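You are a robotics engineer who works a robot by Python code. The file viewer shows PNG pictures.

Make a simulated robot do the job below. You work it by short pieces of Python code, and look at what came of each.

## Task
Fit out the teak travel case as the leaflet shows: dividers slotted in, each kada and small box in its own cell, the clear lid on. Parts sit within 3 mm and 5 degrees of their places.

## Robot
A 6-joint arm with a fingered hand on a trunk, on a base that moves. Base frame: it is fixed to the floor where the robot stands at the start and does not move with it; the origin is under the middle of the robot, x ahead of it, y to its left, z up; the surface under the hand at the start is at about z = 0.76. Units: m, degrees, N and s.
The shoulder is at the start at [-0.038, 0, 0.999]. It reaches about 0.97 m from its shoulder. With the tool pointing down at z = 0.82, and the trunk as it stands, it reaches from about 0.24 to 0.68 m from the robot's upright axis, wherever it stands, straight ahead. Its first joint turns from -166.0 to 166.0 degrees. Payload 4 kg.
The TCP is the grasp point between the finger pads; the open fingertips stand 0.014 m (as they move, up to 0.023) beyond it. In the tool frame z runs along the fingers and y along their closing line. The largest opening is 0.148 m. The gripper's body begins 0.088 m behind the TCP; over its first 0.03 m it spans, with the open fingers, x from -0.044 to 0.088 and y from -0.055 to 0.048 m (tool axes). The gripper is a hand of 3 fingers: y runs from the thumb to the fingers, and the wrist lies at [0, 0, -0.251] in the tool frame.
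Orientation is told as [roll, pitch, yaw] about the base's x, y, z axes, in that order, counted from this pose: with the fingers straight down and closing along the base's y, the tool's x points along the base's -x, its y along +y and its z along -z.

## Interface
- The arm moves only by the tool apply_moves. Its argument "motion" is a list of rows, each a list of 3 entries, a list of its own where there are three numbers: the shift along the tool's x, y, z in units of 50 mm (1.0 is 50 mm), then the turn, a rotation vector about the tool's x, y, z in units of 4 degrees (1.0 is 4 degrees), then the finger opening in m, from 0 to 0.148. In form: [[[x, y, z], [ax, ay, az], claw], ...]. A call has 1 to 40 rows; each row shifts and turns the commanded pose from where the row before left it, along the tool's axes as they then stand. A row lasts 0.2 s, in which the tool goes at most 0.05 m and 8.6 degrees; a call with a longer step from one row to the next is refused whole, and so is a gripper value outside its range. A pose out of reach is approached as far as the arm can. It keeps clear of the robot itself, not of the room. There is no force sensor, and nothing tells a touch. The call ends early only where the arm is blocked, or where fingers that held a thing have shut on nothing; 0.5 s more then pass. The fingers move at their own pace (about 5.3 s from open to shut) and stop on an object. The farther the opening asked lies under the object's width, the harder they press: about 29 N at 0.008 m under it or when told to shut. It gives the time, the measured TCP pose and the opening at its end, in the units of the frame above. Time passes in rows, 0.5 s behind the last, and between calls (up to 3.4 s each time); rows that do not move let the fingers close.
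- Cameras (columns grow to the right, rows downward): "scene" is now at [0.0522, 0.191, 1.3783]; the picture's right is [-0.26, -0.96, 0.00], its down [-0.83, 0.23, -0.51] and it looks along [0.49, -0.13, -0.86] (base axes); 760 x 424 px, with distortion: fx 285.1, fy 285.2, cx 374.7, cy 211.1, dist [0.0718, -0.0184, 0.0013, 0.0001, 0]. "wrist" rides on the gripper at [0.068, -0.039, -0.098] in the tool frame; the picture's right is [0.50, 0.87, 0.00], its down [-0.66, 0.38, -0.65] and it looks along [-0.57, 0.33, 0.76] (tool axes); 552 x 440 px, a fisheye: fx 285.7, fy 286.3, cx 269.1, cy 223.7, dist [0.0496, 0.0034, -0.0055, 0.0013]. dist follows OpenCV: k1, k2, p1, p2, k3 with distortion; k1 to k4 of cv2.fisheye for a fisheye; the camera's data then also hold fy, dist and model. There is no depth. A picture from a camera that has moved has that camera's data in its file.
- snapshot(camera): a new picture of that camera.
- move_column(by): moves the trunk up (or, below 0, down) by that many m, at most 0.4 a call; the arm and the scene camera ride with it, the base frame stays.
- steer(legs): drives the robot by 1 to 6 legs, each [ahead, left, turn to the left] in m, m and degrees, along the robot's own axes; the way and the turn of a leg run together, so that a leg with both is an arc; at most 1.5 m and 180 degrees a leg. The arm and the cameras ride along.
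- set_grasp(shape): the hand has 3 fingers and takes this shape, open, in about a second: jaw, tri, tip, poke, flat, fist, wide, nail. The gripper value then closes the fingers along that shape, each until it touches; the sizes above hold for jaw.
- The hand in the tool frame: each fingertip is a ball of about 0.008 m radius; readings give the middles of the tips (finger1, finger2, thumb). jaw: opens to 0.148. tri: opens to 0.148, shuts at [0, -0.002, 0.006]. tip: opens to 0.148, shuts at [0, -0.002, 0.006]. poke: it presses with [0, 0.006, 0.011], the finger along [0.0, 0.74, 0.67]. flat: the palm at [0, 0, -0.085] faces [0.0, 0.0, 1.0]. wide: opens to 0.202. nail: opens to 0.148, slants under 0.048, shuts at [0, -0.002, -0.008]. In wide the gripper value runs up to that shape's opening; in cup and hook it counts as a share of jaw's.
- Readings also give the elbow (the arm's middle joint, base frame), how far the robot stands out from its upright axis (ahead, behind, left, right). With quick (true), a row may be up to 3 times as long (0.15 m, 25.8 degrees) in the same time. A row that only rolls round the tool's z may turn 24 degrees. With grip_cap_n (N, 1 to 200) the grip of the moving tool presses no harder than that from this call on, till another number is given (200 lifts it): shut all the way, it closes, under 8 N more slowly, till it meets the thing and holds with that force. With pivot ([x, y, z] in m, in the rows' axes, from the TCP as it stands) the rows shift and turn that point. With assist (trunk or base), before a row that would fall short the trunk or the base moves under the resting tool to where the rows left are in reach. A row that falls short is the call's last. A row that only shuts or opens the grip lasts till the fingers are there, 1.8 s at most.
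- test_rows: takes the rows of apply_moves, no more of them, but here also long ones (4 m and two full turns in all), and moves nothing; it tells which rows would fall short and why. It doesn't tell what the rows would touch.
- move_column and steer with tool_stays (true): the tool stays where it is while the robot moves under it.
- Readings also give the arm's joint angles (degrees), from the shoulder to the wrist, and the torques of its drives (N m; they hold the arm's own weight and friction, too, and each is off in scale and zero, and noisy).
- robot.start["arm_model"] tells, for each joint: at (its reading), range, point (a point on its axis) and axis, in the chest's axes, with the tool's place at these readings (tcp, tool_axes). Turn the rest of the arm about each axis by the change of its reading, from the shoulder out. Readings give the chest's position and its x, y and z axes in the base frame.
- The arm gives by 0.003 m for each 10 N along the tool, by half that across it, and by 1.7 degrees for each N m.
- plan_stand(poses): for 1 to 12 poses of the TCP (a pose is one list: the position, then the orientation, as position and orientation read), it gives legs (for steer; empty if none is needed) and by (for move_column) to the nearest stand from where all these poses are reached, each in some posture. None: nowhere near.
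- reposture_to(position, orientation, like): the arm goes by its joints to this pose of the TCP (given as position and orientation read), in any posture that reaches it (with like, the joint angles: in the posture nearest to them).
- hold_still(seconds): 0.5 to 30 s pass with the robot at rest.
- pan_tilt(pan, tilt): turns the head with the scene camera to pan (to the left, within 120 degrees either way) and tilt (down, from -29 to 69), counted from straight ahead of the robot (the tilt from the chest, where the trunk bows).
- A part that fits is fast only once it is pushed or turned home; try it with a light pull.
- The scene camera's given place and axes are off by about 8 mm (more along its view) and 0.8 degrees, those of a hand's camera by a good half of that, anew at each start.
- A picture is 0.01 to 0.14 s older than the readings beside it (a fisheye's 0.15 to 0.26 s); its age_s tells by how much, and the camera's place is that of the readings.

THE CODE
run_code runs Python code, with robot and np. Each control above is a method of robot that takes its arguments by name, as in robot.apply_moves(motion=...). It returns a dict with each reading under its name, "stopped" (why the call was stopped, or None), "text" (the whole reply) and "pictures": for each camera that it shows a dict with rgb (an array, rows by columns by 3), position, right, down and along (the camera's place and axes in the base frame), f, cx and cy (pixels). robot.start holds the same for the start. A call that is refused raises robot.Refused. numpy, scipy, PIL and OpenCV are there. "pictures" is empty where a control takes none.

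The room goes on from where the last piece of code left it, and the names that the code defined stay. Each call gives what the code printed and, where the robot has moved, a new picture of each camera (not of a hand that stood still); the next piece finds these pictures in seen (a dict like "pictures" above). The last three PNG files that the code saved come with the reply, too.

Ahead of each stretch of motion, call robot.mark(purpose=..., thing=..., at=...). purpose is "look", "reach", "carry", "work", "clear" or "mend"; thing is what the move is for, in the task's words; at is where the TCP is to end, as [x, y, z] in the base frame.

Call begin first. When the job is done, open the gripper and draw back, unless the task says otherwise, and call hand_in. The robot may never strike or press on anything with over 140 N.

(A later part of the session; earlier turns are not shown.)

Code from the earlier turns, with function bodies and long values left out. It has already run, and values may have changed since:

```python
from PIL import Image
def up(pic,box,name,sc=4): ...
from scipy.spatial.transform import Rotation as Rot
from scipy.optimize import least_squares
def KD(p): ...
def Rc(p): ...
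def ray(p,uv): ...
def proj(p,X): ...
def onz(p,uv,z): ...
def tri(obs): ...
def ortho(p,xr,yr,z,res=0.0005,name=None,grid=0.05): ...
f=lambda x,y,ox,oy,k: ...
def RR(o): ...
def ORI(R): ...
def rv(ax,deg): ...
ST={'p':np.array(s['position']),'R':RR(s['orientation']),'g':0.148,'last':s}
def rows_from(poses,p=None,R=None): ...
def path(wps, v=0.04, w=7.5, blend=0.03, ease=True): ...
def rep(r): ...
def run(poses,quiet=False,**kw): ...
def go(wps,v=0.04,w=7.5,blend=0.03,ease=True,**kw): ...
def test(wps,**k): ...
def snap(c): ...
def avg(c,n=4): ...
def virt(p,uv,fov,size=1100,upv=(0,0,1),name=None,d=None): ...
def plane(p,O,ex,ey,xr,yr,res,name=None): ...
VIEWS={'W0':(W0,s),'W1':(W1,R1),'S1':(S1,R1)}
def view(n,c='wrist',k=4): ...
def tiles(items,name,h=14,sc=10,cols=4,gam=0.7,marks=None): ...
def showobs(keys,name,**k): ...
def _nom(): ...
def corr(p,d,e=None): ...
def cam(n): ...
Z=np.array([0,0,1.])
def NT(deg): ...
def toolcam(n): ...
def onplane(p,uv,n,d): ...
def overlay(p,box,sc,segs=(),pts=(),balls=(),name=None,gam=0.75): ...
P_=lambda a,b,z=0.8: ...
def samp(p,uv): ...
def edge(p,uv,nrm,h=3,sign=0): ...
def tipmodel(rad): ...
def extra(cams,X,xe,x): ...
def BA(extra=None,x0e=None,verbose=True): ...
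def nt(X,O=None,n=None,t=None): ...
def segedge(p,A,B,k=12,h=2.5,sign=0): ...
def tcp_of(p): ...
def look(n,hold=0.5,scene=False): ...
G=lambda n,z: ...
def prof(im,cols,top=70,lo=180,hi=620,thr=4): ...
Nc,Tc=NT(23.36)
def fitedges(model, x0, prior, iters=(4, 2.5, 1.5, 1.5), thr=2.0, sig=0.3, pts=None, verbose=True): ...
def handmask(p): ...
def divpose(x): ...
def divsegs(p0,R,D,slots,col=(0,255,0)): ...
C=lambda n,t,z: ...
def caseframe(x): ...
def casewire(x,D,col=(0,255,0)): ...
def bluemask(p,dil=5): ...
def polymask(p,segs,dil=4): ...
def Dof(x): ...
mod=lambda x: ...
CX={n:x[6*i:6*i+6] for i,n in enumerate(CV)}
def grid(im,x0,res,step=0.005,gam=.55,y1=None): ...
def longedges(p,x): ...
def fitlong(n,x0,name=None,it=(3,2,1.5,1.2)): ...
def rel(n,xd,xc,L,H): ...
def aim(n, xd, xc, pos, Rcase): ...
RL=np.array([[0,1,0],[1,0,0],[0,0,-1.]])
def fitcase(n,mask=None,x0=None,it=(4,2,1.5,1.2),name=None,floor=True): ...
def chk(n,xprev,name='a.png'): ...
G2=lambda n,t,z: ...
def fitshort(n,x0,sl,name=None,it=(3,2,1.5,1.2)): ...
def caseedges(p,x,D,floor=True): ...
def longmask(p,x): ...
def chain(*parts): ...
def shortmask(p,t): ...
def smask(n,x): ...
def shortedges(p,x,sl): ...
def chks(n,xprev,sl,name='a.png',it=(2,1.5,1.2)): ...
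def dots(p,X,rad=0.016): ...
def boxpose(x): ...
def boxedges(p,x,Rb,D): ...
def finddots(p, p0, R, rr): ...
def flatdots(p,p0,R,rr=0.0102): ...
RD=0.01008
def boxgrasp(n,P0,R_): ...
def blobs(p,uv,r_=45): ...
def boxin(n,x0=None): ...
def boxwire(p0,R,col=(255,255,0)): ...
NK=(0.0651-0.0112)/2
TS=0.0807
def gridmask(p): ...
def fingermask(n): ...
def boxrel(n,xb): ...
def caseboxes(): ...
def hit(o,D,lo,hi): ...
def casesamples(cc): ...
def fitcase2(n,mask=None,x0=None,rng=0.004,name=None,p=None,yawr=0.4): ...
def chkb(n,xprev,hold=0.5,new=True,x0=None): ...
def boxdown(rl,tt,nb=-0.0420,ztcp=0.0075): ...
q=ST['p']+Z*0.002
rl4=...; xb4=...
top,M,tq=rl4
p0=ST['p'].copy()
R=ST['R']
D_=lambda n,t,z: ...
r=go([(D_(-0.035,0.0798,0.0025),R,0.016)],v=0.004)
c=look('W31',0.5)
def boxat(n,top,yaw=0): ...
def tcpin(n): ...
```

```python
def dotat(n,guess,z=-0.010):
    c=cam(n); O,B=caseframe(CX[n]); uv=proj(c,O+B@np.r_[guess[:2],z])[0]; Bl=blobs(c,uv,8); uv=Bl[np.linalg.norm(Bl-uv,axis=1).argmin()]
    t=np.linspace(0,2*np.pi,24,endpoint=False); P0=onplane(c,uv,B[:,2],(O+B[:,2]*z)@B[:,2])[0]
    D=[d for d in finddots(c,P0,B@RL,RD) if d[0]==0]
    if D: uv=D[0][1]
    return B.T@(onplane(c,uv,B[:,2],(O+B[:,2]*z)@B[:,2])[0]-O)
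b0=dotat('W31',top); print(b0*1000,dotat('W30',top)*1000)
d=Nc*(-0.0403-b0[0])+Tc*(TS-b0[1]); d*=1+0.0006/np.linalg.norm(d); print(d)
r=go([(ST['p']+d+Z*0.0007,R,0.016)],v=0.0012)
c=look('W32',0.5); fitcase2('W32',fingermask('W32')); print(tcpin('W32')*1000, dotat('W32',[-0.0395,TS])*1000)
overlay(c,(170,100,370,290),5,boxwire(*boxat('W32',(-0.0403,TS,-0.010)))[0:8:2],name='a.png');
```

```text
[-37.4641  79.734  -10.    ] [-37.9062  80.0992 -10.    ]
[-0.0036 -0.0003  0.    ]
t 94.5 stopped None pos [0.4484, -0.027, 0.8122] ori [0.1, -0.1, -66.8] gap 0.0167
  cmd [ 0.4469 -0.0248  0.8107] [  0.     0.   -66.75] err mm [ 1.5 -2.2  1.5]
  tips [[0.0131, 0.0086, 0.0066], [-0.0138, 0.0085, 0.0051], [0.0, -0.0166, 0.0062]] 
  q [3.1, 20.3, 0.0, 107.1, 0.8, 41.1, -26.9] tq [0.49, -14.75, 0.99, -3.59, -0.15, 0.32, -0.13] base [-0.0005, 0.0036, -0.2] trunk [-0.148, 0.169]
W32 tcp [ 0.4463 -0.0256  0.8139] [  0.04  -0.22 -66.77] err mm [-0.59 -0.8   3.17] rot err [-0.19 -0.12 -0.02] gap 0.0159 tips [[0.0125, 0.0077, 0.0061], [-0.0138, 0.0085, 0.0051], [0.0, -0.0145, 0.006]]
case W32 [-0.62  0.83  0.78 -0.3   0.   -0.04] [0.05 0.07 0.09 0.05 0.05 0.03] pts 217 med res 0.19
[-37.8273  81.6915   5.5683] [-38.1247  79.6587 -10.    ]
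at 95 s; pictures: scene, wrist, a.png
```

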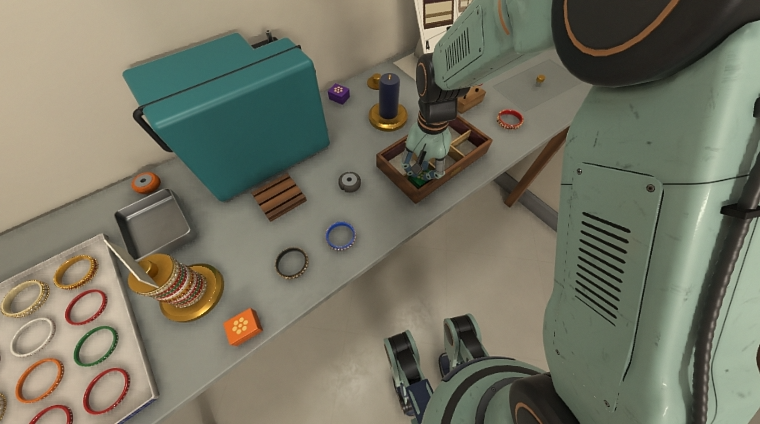

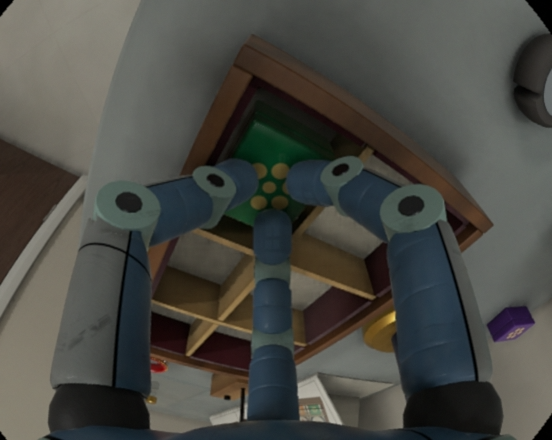

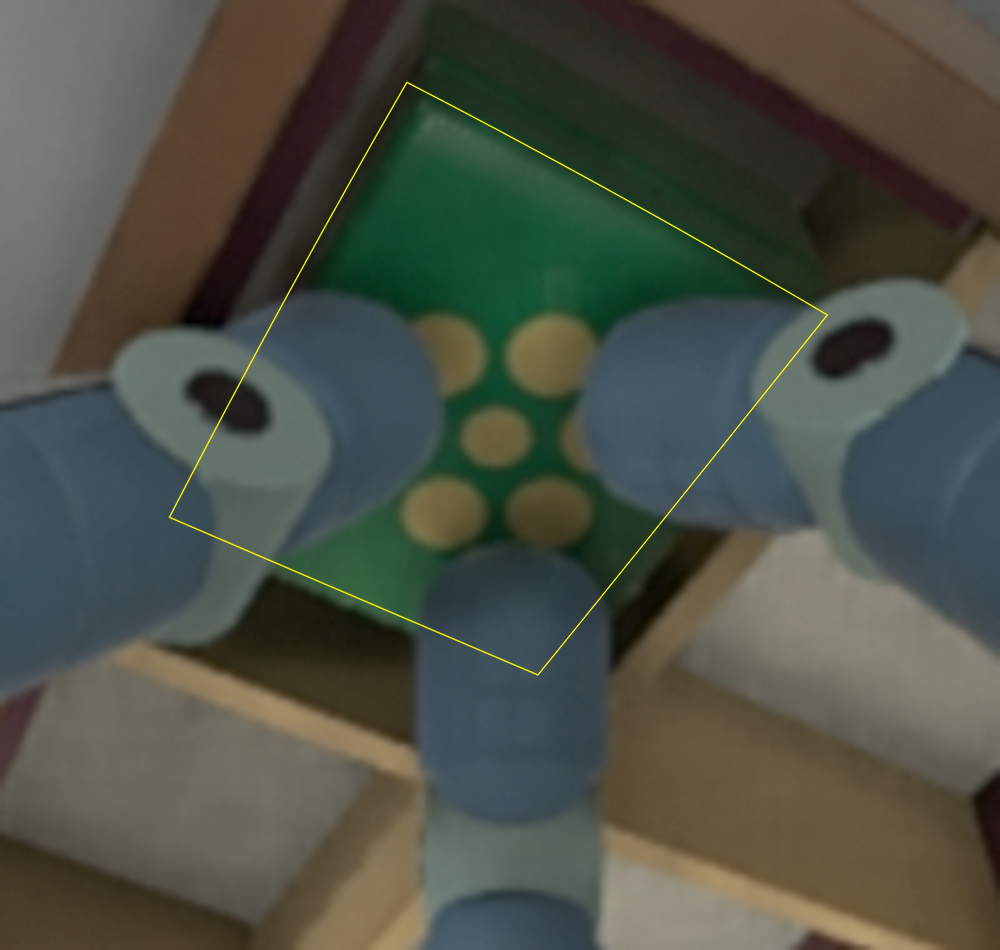

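```python
r=go([(ST['p']-Nc*0.0025+Tc*0.0009,R,0.016)],v=0.0012)
c=look('W33',0.5); fitcase2('W33',fingermask('W33')); print(tcpin('W33')*1000, dotat('W33',[-0.0395,TS])*1000)
overlay(c,(170,100,370,290),5,boxwire(*boxat('W33',(-0.0403,TS,-0.010)))[0:8:2],name='a.png');
```

```text
t 96.3 stopped None pos [0.4439, -0.0263, 0.8136] ori [0.0, -0.1, -66.7] gap 0.0171
  cmd [ 0.4443 -0.025   0.8107] [  0.     0.   -66.75] err mm [-0.4 -1.3  2.9]
  tips [[0.014, 0.0081, 0.0059], [-0.0138, 0.0085, 0.0051], [-0.0004, -0.016, 0.0061]] 
  q [3.1, 20.0, 0.0, 107.6, 0.6, 40.9, -26.8] tq [-0.9, -14.71, 1.14, -3.35, 0.17, 0.18, -0.08] base [-0.0005, 0.0036, -0.2] trunk [-0.148, 0.169]
W33 tcp [ 0.4461 -0.0253  0.813 ] [ -0.09  -0.32 -66.73] err mm [ 1.85 -0.34  2.3 ] rot err [-0.33 -0.04  0.02] gap 0.0164 tips [[0.014, 0.0081, 0.0059], [-0.0138, 0.0085, 0.0051], [-0.0004, -0.016, 0.0061]]
case W33 [ 2.12  0.15 -0.13 -0.35  0.01 -0.05] [0.06 0.08 0.1  0.06 0.06 0.03] pts 213 med res 0.22
[-40.6695  82.7026   5.6864] [-38.5652  79.9841 -10.    ]
at 97 s; pictures: scene, wrist, a.png
```

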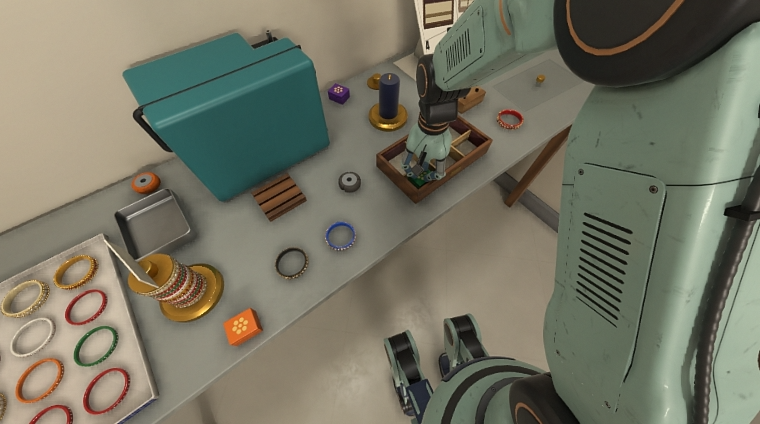

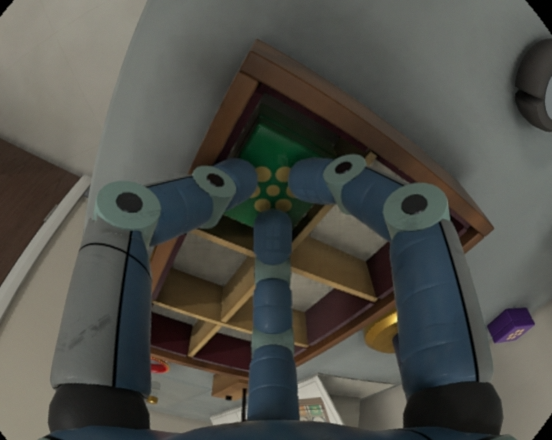

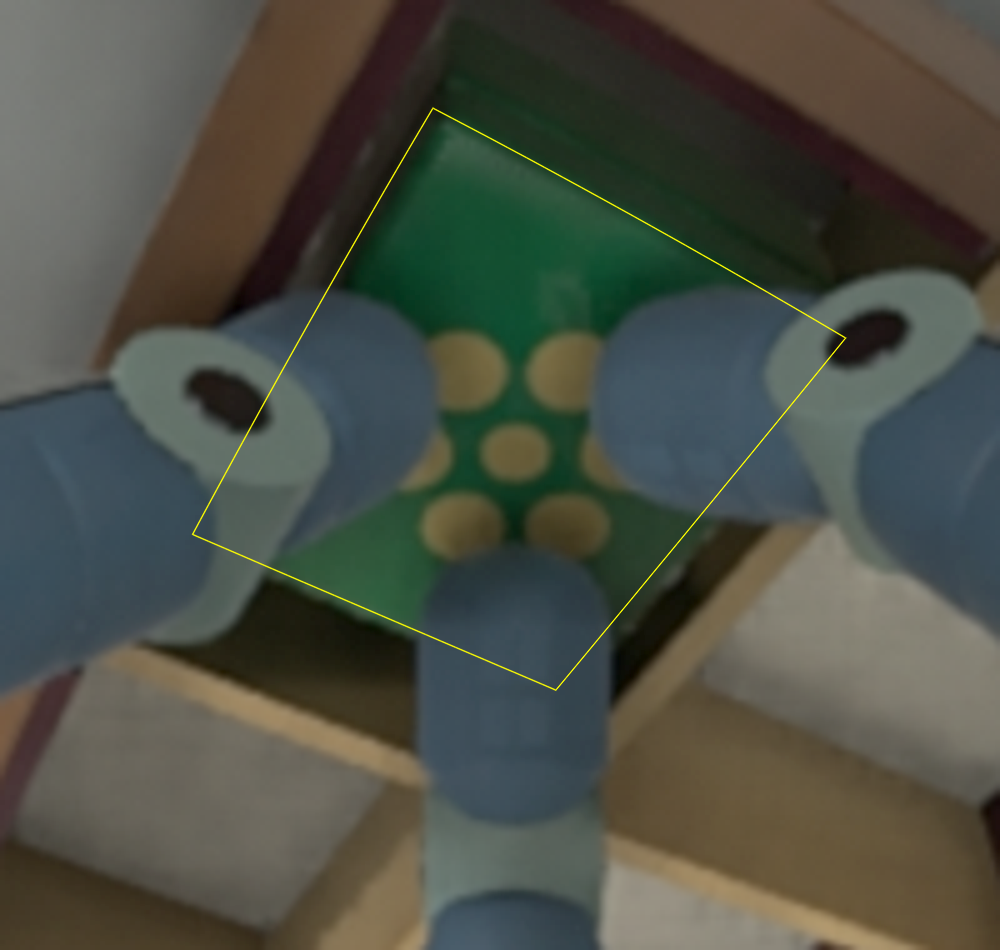

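```python
robot.mark(purpose='clear',thing='green box',at=(ST['p']+Z*0.04).tolist())
r=go([(ST['p']+Z*0.012,R,0.016),(ST['p']+Z*0.045+Tc*0.0,R,0.016)],v=0.012,blend=0.004)
c=look('W34',0.5); fitcase2('W34',fingermask('W34')); print(tcpin('W34')*1000, dotat('W34',[-0.0385,TS])*1000)
def boxincase(n,guess):
    q,Rt=tcp_of(VIEWS[n][0]); P0,Rw=boxat(n,guess); c=cam(n); O,B=caseframe(CX[n])
    d=dotat(n,guess); P0,Rw=boxat(n,d); p1,R1,rr,k,e=flatdots(c,P0,Rw,RD); p2=c['position']+(p1-c['position'])*RD/rr
    print(n,'box at',(B.T@(p1-O)*1000).round(2),'by scale',(B.T@(p2-O)*1000).round(2),'yaw %.2f'%np.degrees(Rot.from_matrix(B.T@R1@RL.T).as_rotvec()[2]),'dots',k)
boxincase('W34',(-0.0385,TS,-0.010))
overlay(c,(170,50,370,240),5,boxwire(*boxat('W34',(-0.0403,TS,-0.010)))[0:8:2],name='a.png')
ims=[]
for n,z in(('W23',0.772),('W25',0.772),('W13',0.772)):
    ims.append(grid(plane(cam(n),[0.3545,0.200,z],[0,-1,0],[1,0,0],(-.05,.0499),(-.05,.05),.0002),-.05,.0002,.01,.8,.05)); print(n,cam(n)['position'])
Image.fromarray(np.hstack(ims)).save('b.png')
```

```text
t 98.5 stopped None pos [0.4442, -0.0254, 0.8562] ori [-0.2, -0.3, -66.7] gap 0.0161
  cmd [ 0.4443 -0.025   0.8557] [  0.     0.   -66.75] err mm [-0.1 -0.4  0.5]
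  tips [[0.015, 0.0078, 0.0067], [-0.0138, 0.0085, 0.0051], [-0.0004, -0.016, 0.0061]] 
  q [3.1, 15.8, 0.0, 106.1, 0.5, 46.8, -26.7] tq [-0.14, -17.11, 1.0, -6.23, 0.09, 0.02, -0.1] base [-0.0005, 0.0036, -0.2] trunk [-0.148, 0.169]
W34 tcp [ 0.4446 -0.0263  0.8548] [ -0.15  -0.31 -66.75] err mm [ 0.35 -1.38 -0.95] rot err [-0.34  0.01 -0.  ] gap 0.0161 tips [[0.015, 0.0078, 0.0067], [-0.0138, 0.0085, 0.0051], [-0.0004, -0.016, 0.0061]]
case W34 [ 0.26 -0.11 -0.83 -0.14  0.09 -0.14] [0.06 0.06 0.12 0.06 0.07 0.03] pts 253 med res 0.19
[-40.802   82.4662  47.7817] [-38.6895  80.0177 -10.    ]
W34 box at [-38.65  80.02 -10.  ] by scale [-38.44  79.68 -10.8 ] yaw -0.03 dots 7
W23 [0.3207 0.1041 0.9199]
W25 [0.2713 0.0895 0.8981]
W13 [0.4206 0.3385 0.9155]
at 99 s; pictures: scene, wrist, a.png, b.png
```

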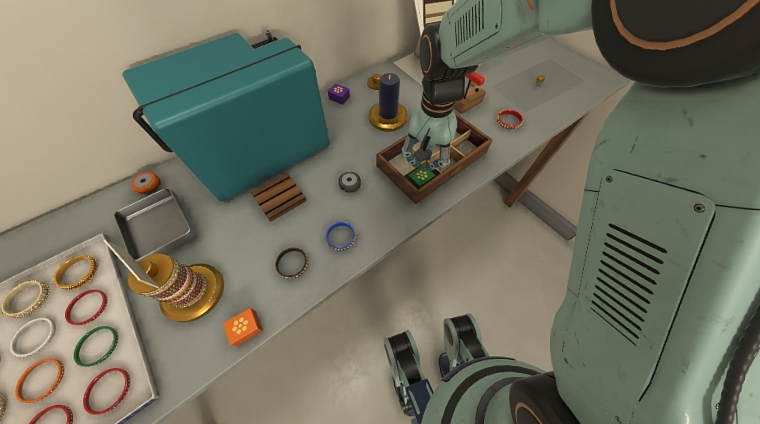

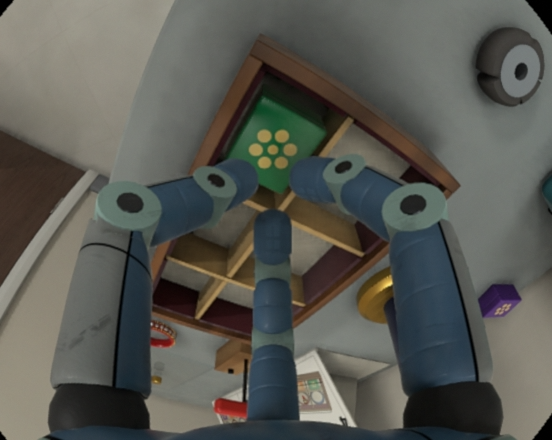

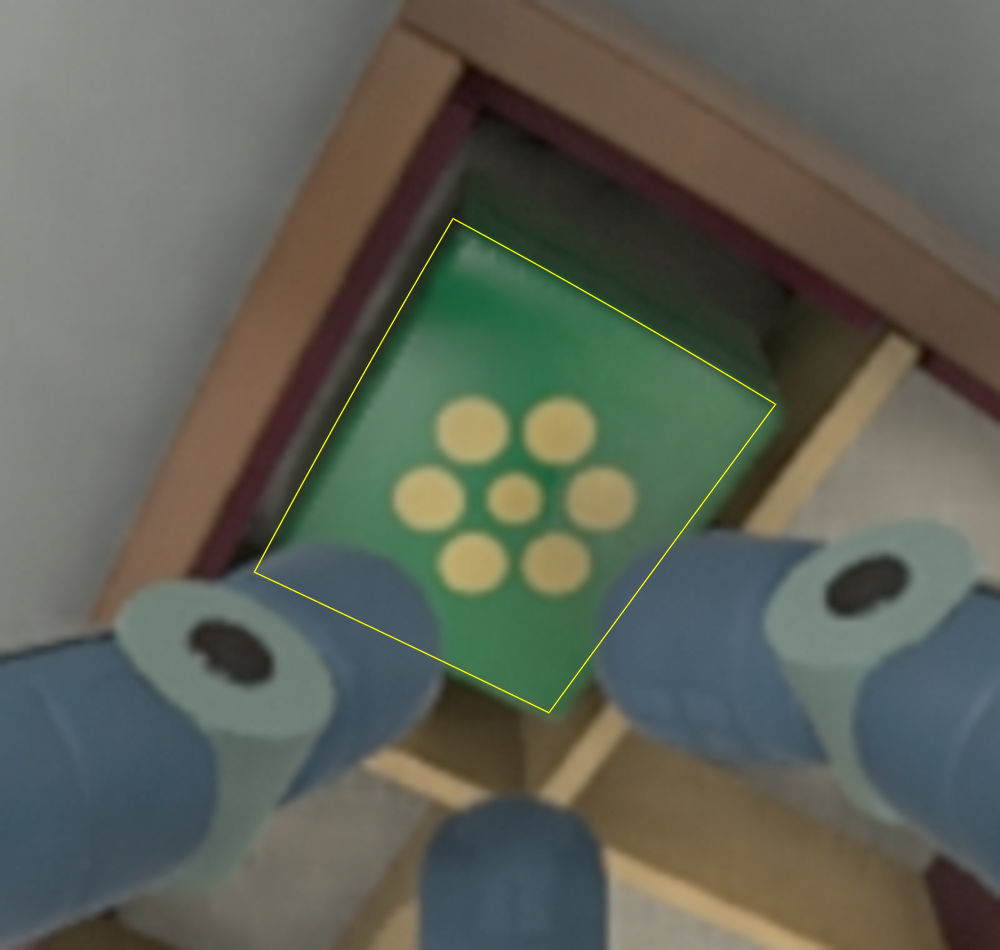

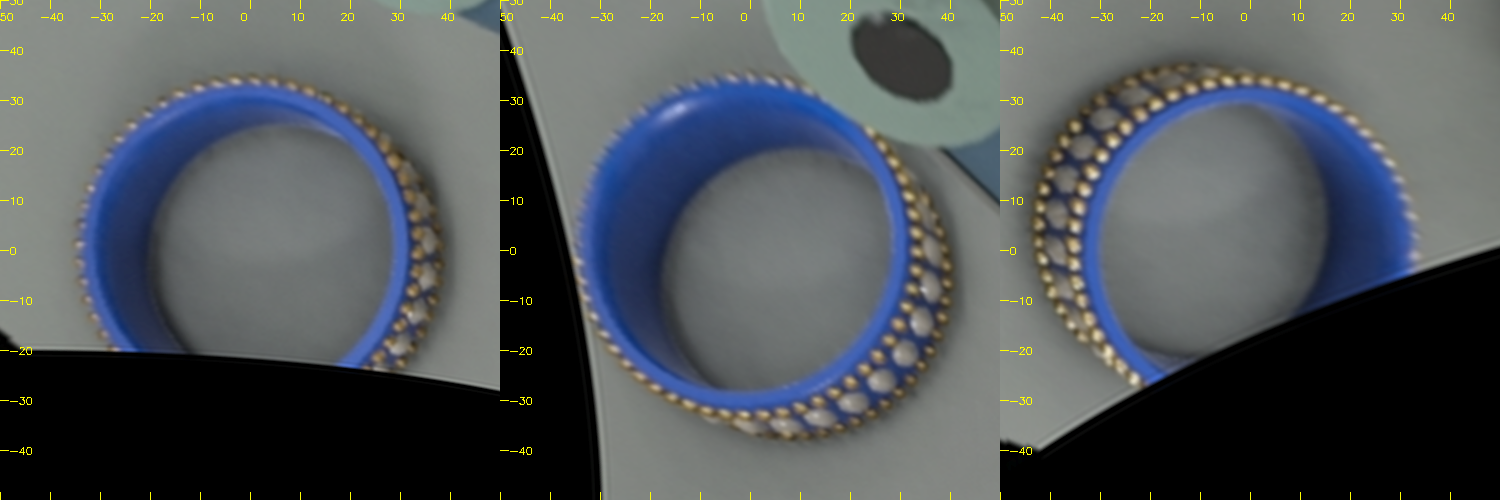

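```python
Rk=RR([0,0,-51.7]); kb=np.array([0.355,0.2008,0.7765])
robot.mark(purpose='reach',thing='blue kada',at=kb.tolist())
r=go([(kb+Z*0.06-Tc*0.015,Rk,0.016),(kb+Z*0.03,Rk,0.016)],v=0.034,blend=0.03)
c=look('W35')
KD_=dict(ri=0.0293,ro=0.0325,h=0.0135)
def ringwire(p0,R,rad,col=(255,255,0)):
    t=np.linspace(0,2*np.pi,49); P=p0+rad*np.c_[np.cos(t),np.sin(t)]@R[:,:2].T; return [(P[i],P[i+1],col) for i in range(48)]
overlay(c,(170,60,370,260),5,ringwire(np.r_[kb[:2],0.772],np.eye(3),KD_['ri'])+ringwire(np.r_[kb[:2],0.7585],np.eye(3),KD_['ri']),name='a.png');
```

```text
t 101.3 stopped None pos [0.3559, 0.199, 0.8065] ori [0.0, -0.3, -52.2] gap 0.016
  cmd [0.355  0.2008 0.8065] [  0.    0.  -51.7] err mm [ 0.9 -1.8  0. ]
  tips [[0.015, 0.0078, 0.0067], [-0.0138, 0.0085, 0.0051], [-0.0004, -0.016, 0.0061]] 
  q [-28.3, 17.4, 0.0, 116.4, -9.5, 36.6, -2.5] tq [-1.27, -16.68, 1.08, -5.12, 0.15, -0.13, -0.12] base [-0.0005, 0.0036, -0.2] trunk [-0.148, 0.169]
W35 tcp [0.356  0.2007 0.8058] [ -0.09  -0.24 -51.59] err mm [ 0.97 -0.09 -0.68] rot err [-0.25 -0.08  0.11] gap 0.016 tips [[0.015, 0.0078, 0.0067], [-0.0138, 0.0085, 0.0051], [-0.0004, -0.016, 0.0061]]
at 102 s; pictures: scene, wrist, a.png
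```

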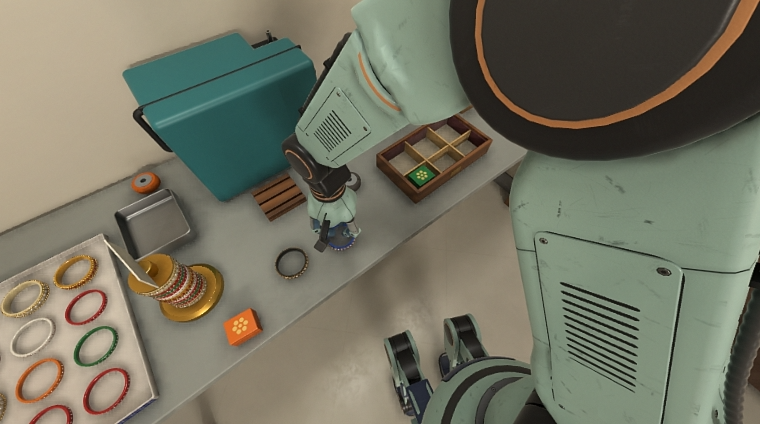

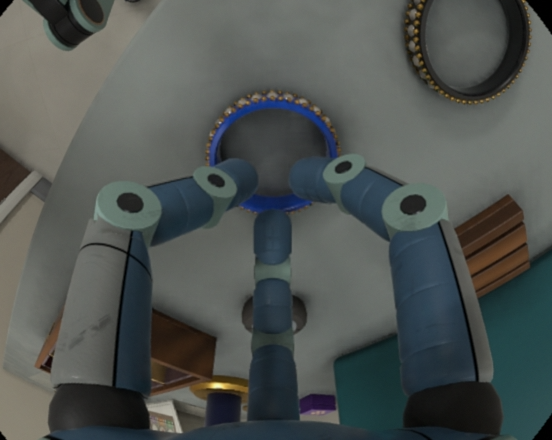

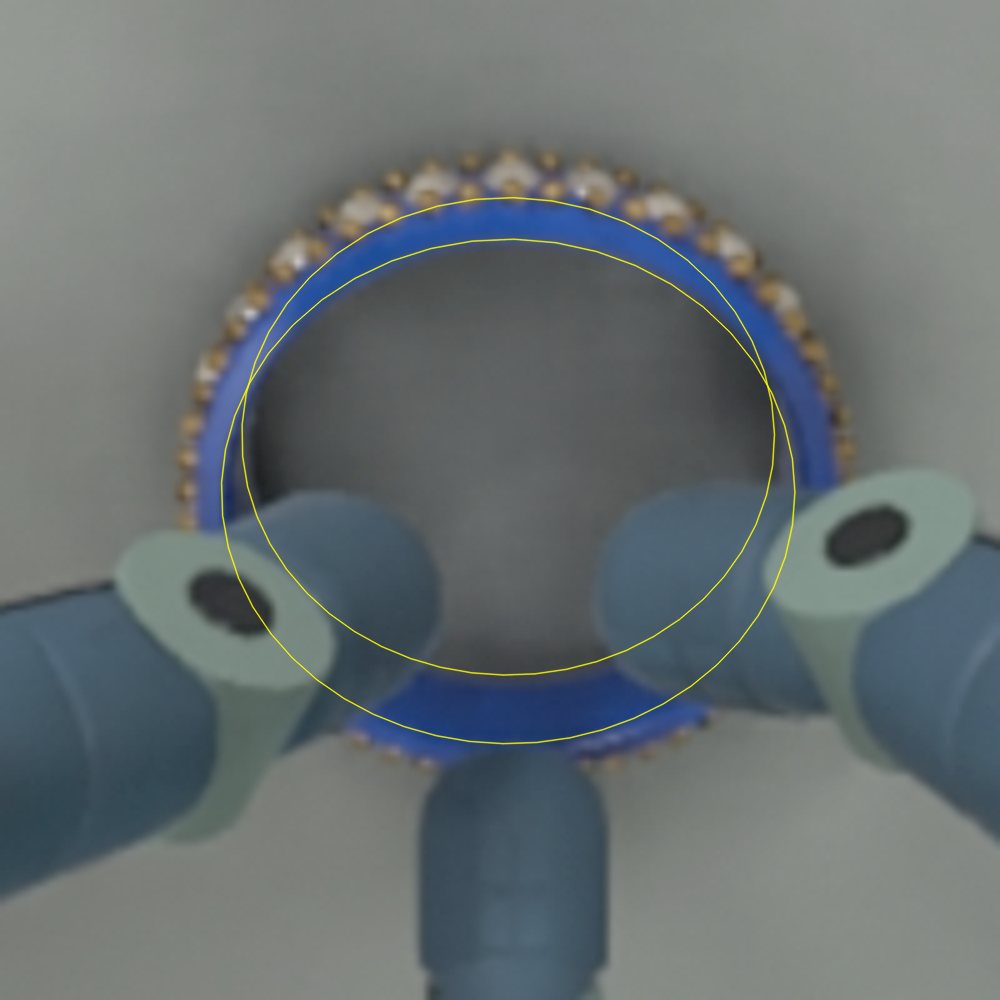

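```python
def fitring(p,p0,R0_=None,mask=None,free_tilt=False,zsd=0.004,it=(5,3,2,1.5),dims=False,quiet=False):
    R0_=np.eye(3) if R0_ is None else R0_   # ring axes, z up; p0: centre of the top face
    x=np.r_[p0,0,0,KD_['ri'],KD_['h']]; x0=x.copy(); th=np.linspace(0,2*np.pi,96,endpoint=False); cs=np.c_[np.cos(th),np.sin(th),0*th]
    def pts(x,dr=0):
        R=R0_@Rot.from_rotvec([x[3],x[4],0]).as_matrix(); return x[:3]+((x[5]+dr)*cs-np.outer(far,Z)*x[6])@R.T
    cc=R0_.T@(p['position']-x[:3]); m_=cs@cc-KD_['ri']; far=m_<0; use=np.abs(m_)>0.012
    for h in it:
        uv=proj(p,pts(x)); d=np.roll(uv,-1,0)-np.roll(uv,1,0); d/=np.linalg.norm(d,axis=1)[:,None]; nr=np.c_[-d[:,1],d[:,0]]; nr*=np.sign(((proj(p,pts(x,1e-3))-uv)*nr).sum(1))[:,None]
        e,w=edge(p,uv,nr,h); H_,W_=p['rgb'].shape[:2]; ok=use&(w>2.5)&(e[:,0]>3)&(e[:,1]>3)&(e[:,0]<W_-4)&(e[:,1]<H_-4)
        if mask is not None: ok&=~mask[np.clip(e[:,1].astype(int),0,H_-1),np.clip(e[:,0].astype(int),0,W_-1)]
        sg=np.r_[.01,.01,zsd,[.05 if free_tilt else .002]*2,[.001 if dims else 1e-5]*2]
        o=least_squares(lambda x:np.r_[((proj(p,pts(x))-e)*nr).sum(1)[ok]/.4,(x-x0)/sg],x,x_scale=1e-3,loss='soft_l1',f_scale=.7); x=o.x
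    if not quiet: print('ring',(x[:3]*1000).round(2),np.degrees(x[3:5]).round(2),(x[5:]*1000).round(2),'sd',(np.sqrt(np.diag(np.linalg.pinv(o.jac.T@o.jac)))[:3]*1000).round(2),'pts',ok.sum(),(ok&far).sum(),'med %.2f'%(np.median(np.abs(o.fun[:ok.sum()]))*.4))
    return x
for n in('W13','W23','W25','W35'): fitring(cam(n),np.r_[kb[:2],0.7728],mask=fingermask(n),zsd=1e-5,dims=True)
fitring(cam('W1'),[0.587,-0.351,0.7728],zsd=1e-5,dims=True,it=(2,1.5,1.2)); xk2=fitring(cam('W35'),[0.321,0.316,0.7728],zsd=1e-5,dims=True)
g=np.r_[kb[:2],0.7768]
r=run(chain(([(g,Rk,0.016)],dict(v=0.012)),[(g,Rk,0.024),(g,Rk,0.031)]),grip_cap_n=12)
robot.mark(purpose='carry',thing='blue kada',at=C(NK,TS,0.7915).tolist())
r=go([(g+Z*0.012,Rk,0.031)],v=0.006)
c=look('W36',0); overlay(c,(170,80,370,280),5,name='a.png');
```

```text
ring [357.07 202.15 772.8 ] [0.02 2.37] [30.18 12.84] sd [0.15 0.33 0.01] pts 59 26 med 0.18
ring [355.11 198.1  772.8 ] [ 0.01 -1.39] [27.26  8.56] sd [0.11 0.38 0.01] pts 65 38 med 0.24
ring [355.22 200.56 772.8 ] [-0.03 -0.03] [29.39 12.97] sd [0.13 0.16 0.01] pts 81 42 med 0.09
ring [355.61 201.38 772.8 ] [-0.25  0.04] [29.82 14.1 ] sd [0.29 0.16 0.01] pts 34 5 med 0.15
ring [ 586.44 -351.35  772.8 ] [-0.02  0.05] [29.72 12.68] sd [0.18 0.28 0.01] pts 91 50 med 0.14
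ring [319.78 314.82 772.8 ] [ 0.01 -4.04] [28.85 11.21] sd [0.14 0.61 0.01] pts 51 36 med 0.29
t 104.1 stopped None pos [0.3548, 0.2001, 0.7801] ori [0.2, -0.3, -51.6] gap 0.0328
  cmd [0.355  0.2008 0.7768] [  0.    0.  -51.7] err mm [-0.2 -0.7  3.3]
  tips [[0.0177, 0.0098, 0.0028], [-0.0174, 0.0096, 0.0037], [0.0004, -0.0207, 0.0044]] 
  q [-28.0, 20.5, 0.0, 117.0, -10.3, 32.6, -2.2] tq [-1.19, -12.59, 0.8, -3.05, 0.02, -0.07, -0.11] base [-0.0005, 0.0036, -0.2] trunk [-0.148, 0.169]
t 105.4 stopped None pos [0.3551, 0.1989, 0.7879] ori [-0.2, -0.2, -51.5] gap 0.0285
  cmd [0.355  0.2008 0.7888] [  0.    0.  -51.7] err mm [ 0.1 -1.9 -0.9]
  tips [[0.01, 0.0065, 0.0008], [-0.0113, 0.0057, 0.0008], [-0.0008, -0.0151, 0.0021]] 
  q [-28.0, 19.5, 0.0, 116.8, -9.9, 34.1, -2.6] tq [-1.76, -15.94, 0.97, -5.38, 0.1, -0.04, -0.08] base [-0.0004, 0.0036, -0.2] trunk [-0.148, 0.169]
W36 tcp [0.3549 0.2003 0.7879] [ -0.16  -0.24 -51.6 ] err mm [-0.13 -0.47 -0.93] rot err [-0.29 -0.02  0.1 ] gap 0.0285 tips [[0.01, 0.0065, 0.0008], [-0.0113, 0.0057, 0.0008], [-0.0008, -0.0151, 0.0021]]
at 105 s; pictures: scene, wrist, a.png
```

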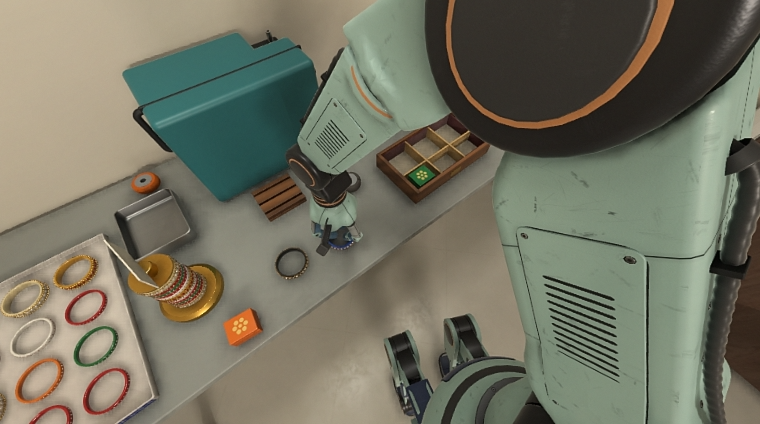

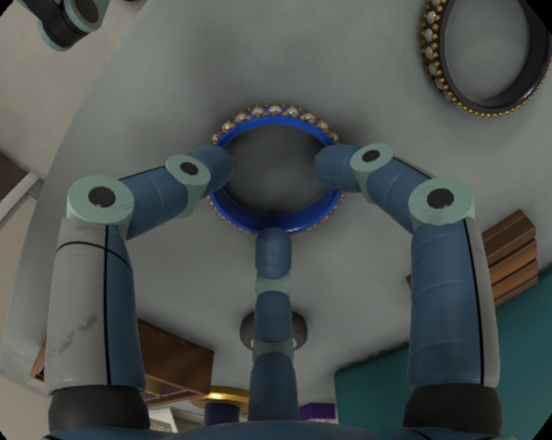

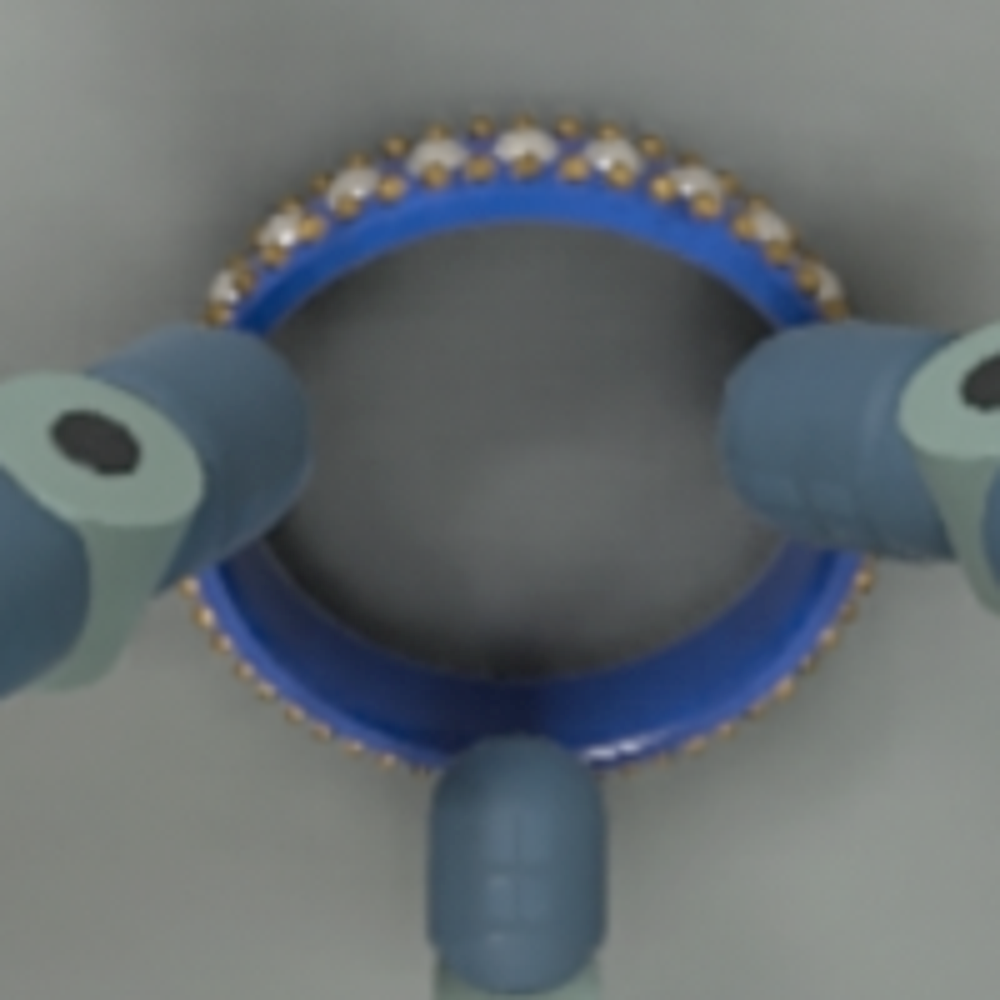

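```python
KD_.update(ri=0.0295,h=0.013)
xk=fitring(c,np.r_[kb[:2],0.7728],mask=fingermask('W36')); q,_=tcp_of(VIEWS['W36'][0]); print((xk[:3]-q)*1000)
g=np.r_[kb[:2],0.7762]
robot.mark(purpose='mend',thing='blue kada',at=g.tolist())
r=run(chain([(ST['p'],Rk,0.017)],([(g,Rk,0.017)],dict(v=0.005))))
r=run([(g,Rk,0.022),(g,Rk,0.026)])
c=look('W37',0.5); print(ST['last']['joint torques']); overlay(toolcam('W37'),(170,80,370,280),5,balls=[(t,0.0087) for t in ST['last']['fingertips']],name='a.png')
RU=np.diag([1.,-1,-1])
xr=fitring(toolcam('W37'),[0,0,0.0035],RU,mask=fingermask('W37'))
```

```text
ring [356.65 201.13 769.33] [-0.01  0.  ] [29.5 13. ] sd [0.52 0.21 1.53] pts 27 0 med 0.14
[  1.7751   0.7959 -18.5401]
t 107.3 stopped None pos [0.356, 0.1995, 0.7784] ori [0.1, -0.3, -51.7] gap 0.0173
  cmd [0.355  0.2008 0.7762] [  0.    0.  -51.7] err mm [ 1.  -1.3  2.2]
  tips [[0.0129, 0.0082, 0.006], [-0.0128, 0.0077, 0.0052], [0.0006, -0.017, 0.006]] 
  q [-28.0, 20.8, 0.0, 117.1, -10.4, 32.3, -2.2] tq [-1.63, -14.74, 0.97, -4.26, 0.07, -0.2, -0.08] base [-0.0005, 0.0036, -0.2] trunk [-0.148, 0.169]
t 108.4 stopped None pos [0.3529, 0.1999, 0.7777] ori [0.1, -0.3, -51.7] gap 0.0275
  cmd [0.355  0.2008 0.7762] [  0.    0.  -51.7] err mm [-2.1 -0.9  1.5]
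  tips [[0.0161, 0.0086, 0.0039], [-0.0156, 0.0093, 0.0041], [0.0003, -0.0193, 0.005]] 
  q [-28.0, 20.7, 0.0, 117.1, -10.3, 32.5, -2.2] tq [-1.45, -13.68, 0.84, -3.62, 0.09, -0.06, -0.13] base [-0.0005, 0.0036, -0.2] trunk [-0.148, 0.169]
W37 tcp [0.3543 0.2003 0.7796] [  0.24  -0.34 -51.65] err mm [-0.7  -0.54  3.37] rot err [-0.12 -0.4   0.05] gap 0.0267 tips [[0.0162, 0.0087, 0.0049], [-0.017, 0.0089, 0.0047], [0.0003, -0.0193, 0.005]]
[-1.42, -12.63, 1.0, -3.07, 0.06, -0.18, -0.14]
ring [-0.21  1.94  6.49] [-0. -0.] [29.5 13. ] sd [0.16 0.14 0.36] pts 21 4 med 0.05
at 109 s; pictures: scene, wrist, a.png
```

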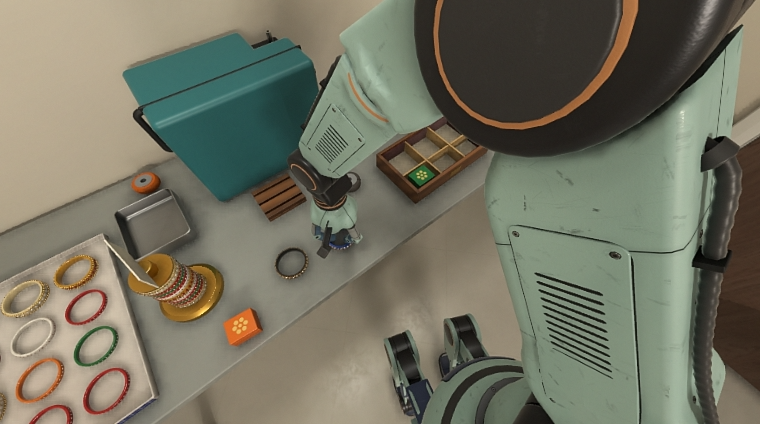

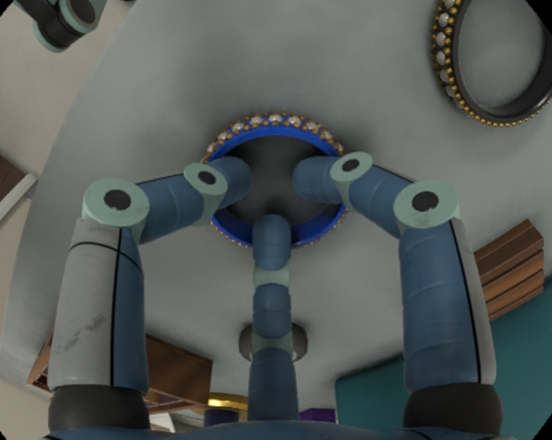

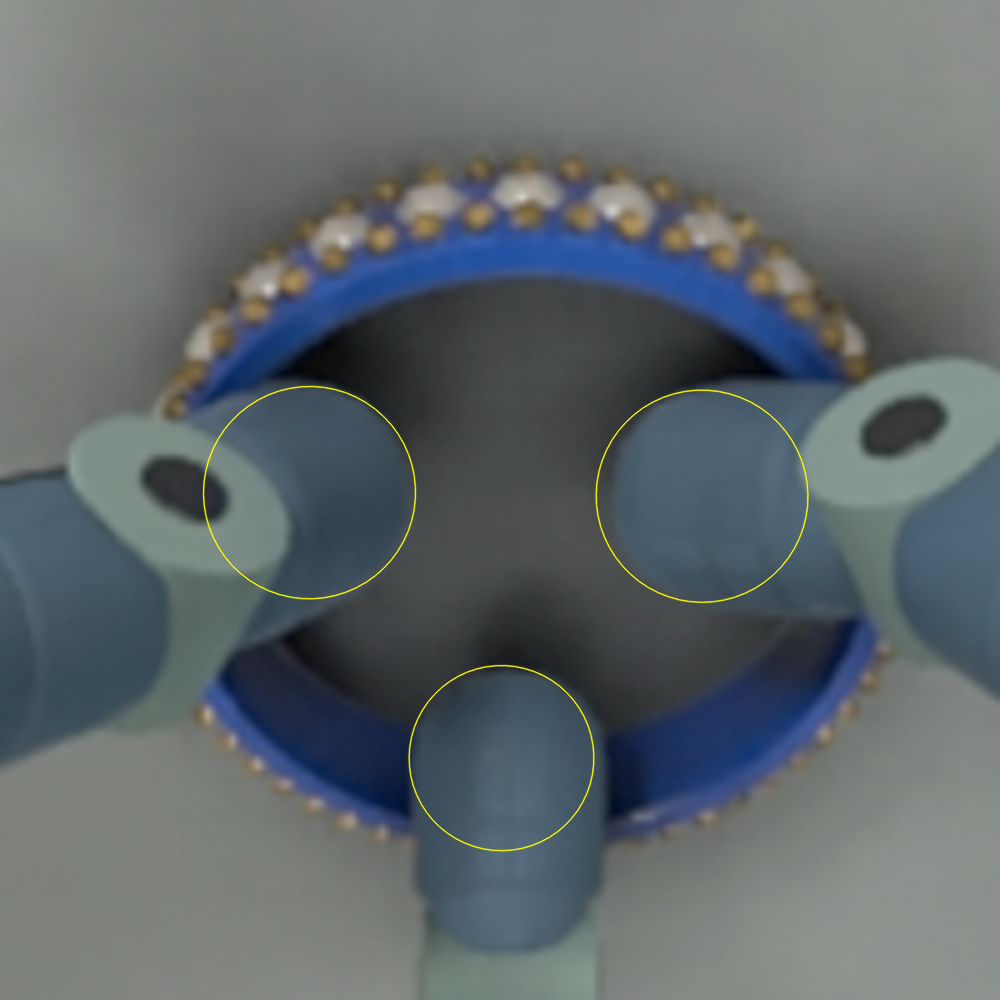

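```python
Rk2=RR([0,0,-66.7]); gk=np.r_[kb[:2],0.7760]+Rk[:,1]*0.0007+Rk2[:,1]*0.034
robot.mark(purpose='mend',thing='blue kada',at=gk.tolist())
p0=ST['p'].copy()
r=run(chain([(p0+Z*0.002,Rk,0.021)],([(p0+Z*0.022,Rk,0.021),(gk+Z*0.022,Rk2,0.025),(gk+Z*0.016,Rk2,0.025)],dict(v=0.008,blend=0.008))))
c=look('W38',0.5); xr=fitring(toolcam('W38'),[0,-0.034,0.0195],RU,mask=fingermask('W38'),zsd=0.002)
overlay(toolcam('W38'),(110,50,340,260),5,ringwire(xr[:3],RU,KD_['ri'])+ringwire(xr[:3]+[0,0,.013],RU,KD_['ri']),name='a.png');
```

```text
t 111.5 stopped None pos [0.3865, 0.2116, 0.7921] ori [-0.1, -0.3, -66.4] gap 0.024
  cmd [0.3868 0.2147 0.792 ] [  0.    0.  -66.7] err mm [-0.3 -3.1  0.1]
  tips [[0.0169, 0.0102, 0.0053], [-0.017, 0.0108, 0.0067], [0.0002, -0.0194, 0.006]] 
  q [-27.8, 22.8, 0.0, 109.5, -8.9, 38.3, 10.8] tq [-1.54, -17.73, 1.09, -5.4, 0.07, -0.17, -0.12] base [-0.0005, 0.0036, -0.2] trunk [-0.148, 0.169]
W38 tcp [0.3883 0.2143 0.7914] [ -0.22  -0.26 -66.34] err mm [ 1.55 -0.35 -0.64] rot err [-0.32  0.1   0.36] gap 0.024 tips [[0.0169, 0.0102, 0.0053], [-0.017, 0.0108, 0.0067], [0.0002, -0.0194, 0.006]]
ring [  1.02 -33.13  19.58] [-0.08 -0.03] [29.5 13. ] sd [0.1  0.07 0.29] pts 47 21 med 0.22
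at 112 s; pictures: scene, wrist, a.png
```

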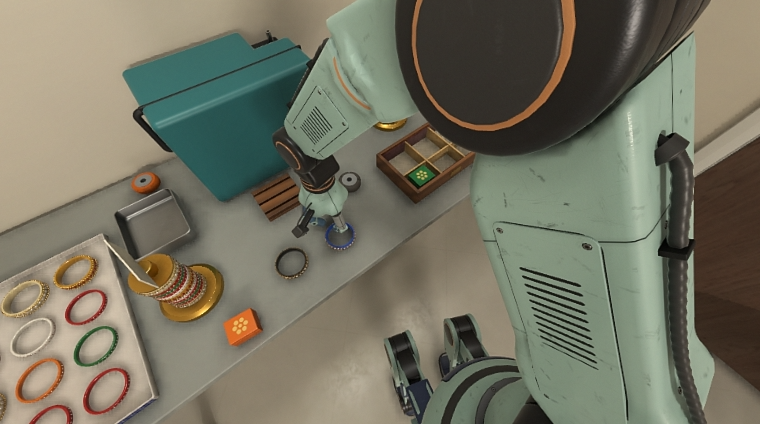

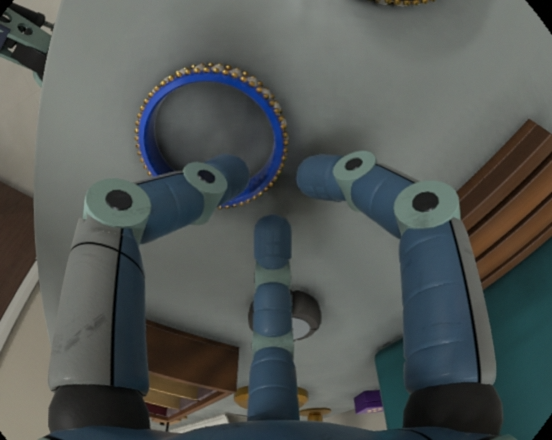

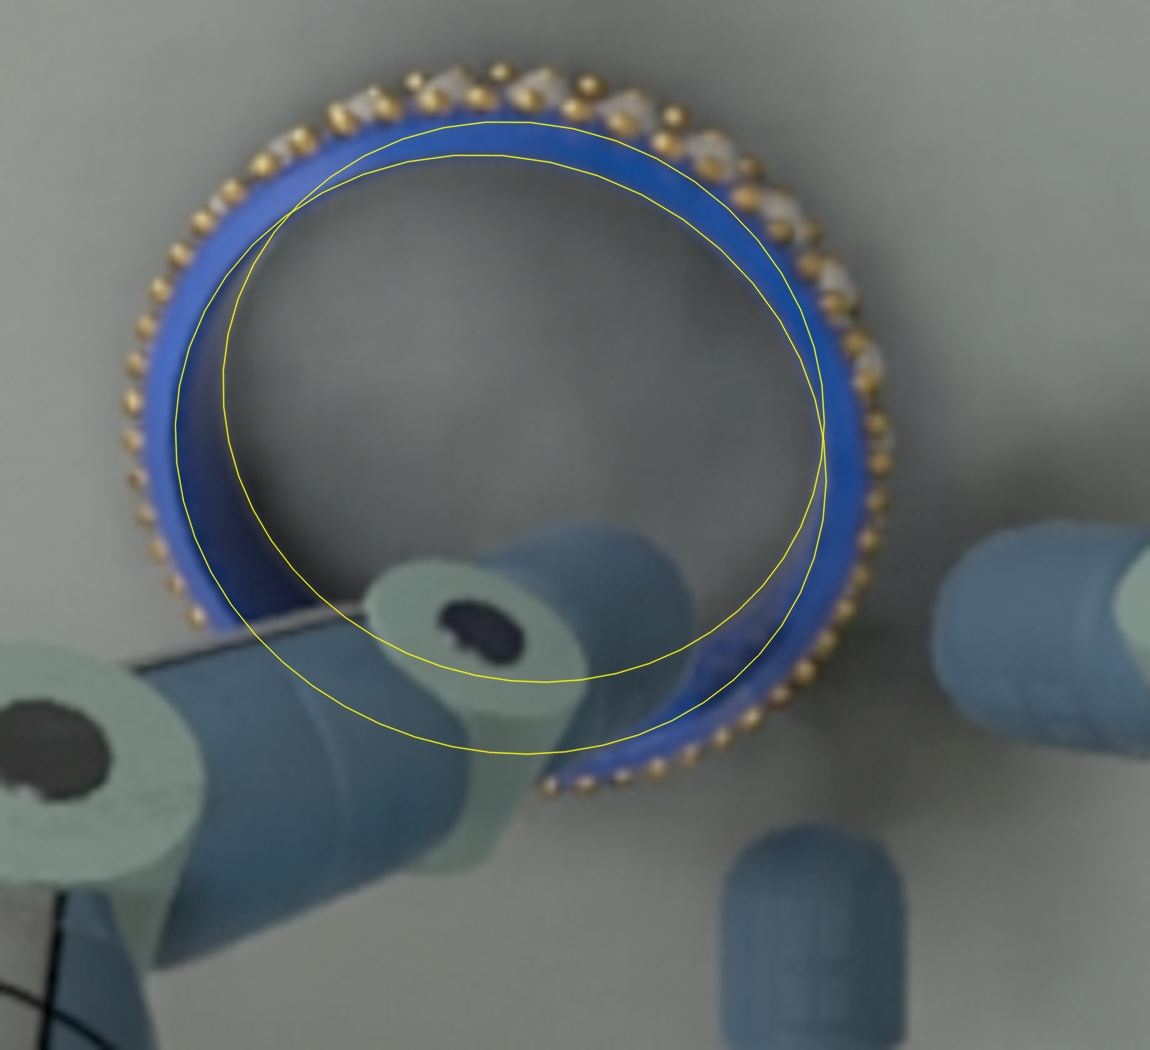

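```python
def kadagrasp(xr): return ST['p']+ST['R']@np.array([xr[0],xr[1]+0.0335,xr[2]-0.0032])
g=kadagrasp(xr); R=ST['R']
r=run(chain(([(g,R,0.025)],dict(v=0.008)),[(g,R,0.0)]*2),grip_cap_n=10)
robot.mark(purpose='carry',thing='blue kada',at=C(NK+0.022,TS,0.814).tolist())
r=go([(g+Z*0.02,R,0.0)],v=0.008)
c=look('W39',0); xr=fitring(toolcam('W39'),[0,-0.0335,0.003],RU,mask=fingermask('W39'),free_tilt=True)
def ringR(x): return RU@Rot.from_rotvec([x[3],x[4],0]).as_matrix()
overlay(toolcam('W39'),(110,50,340,260),5,ringwire(xr[:3],ringR(xr),KD_['ri'])+ringwire(xr[:3]-ringR(xr)[:,2]*.013,ringR(xr),KD_['ri']),name='a.png');
```

```text
t 114.6 stopped None pos [0.3882, 0.215, 0.776] ori [-0.1, -0.3, -66.3] gap 0.0049
  cmd [0.3867 0.2158 0.7756] [  0.    0.  -66.7] err mm [ 1.5 -0.8  0.4]
  tips [[0.0077, 0.0056, 0.0042], [-0.0054, 0.0051, 0.0047], [0.0001, -0.0095, 0.0058]] 
  q [-27.7, 24.6, 0.0, 109.6, -9.3, 36.4, 11.2] tq [-1.81, -17.85, 0.84, -5.37, 0.11, 0.02, -0.11] base [-0.0005, 0.0036, -0.2] trunk [-0.148, 0.169]
t 115.9 stopped None pos [0.3864, 0.2153, 0.7961] ori [-0.1, -0.2, -66.3] gap 0.0046
  cmd [0.3867 0.2158 0.7956] [  0.    0.  -66.7] err mm [-0.3 -0.5  0.5]
  tips [[0.0082, 0.005, 0.003], [-0.0066, 0.0045, 0.005], [-0.0003, -0.0106, 0.006]] 
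  q [-28.0, 22.3, 0.0, 109.4, -8.9, 38.7, 10.9] tq [-1.7, -17.95, 0.91, -6.06, 0.15, 0.0, -0.13] base [-0.0005, 0.0036, -0.2] trunk [-0.148, 0.169]
W39 tcp [0.3862 0.2154 0.7963] [ -0.19  -0.31 -66.43] err mm [-0.49 -0.38  0.71] rot err [-0.36  0.05  0.27] gap 0.0046 tips [[0.0082, 0.005, 0.003], [-0.0066, 0.0045, 0.005], [-0.0003, -0.0106, 0.006]]
ring [ -1.14 -34.81   5.17] [4.18 2.68] [29.5 13. ] sd [0.33 0.09 1.  ] pts 36 11 med 0.20
at 116 s; pictures: scene, wrist, a.png
```

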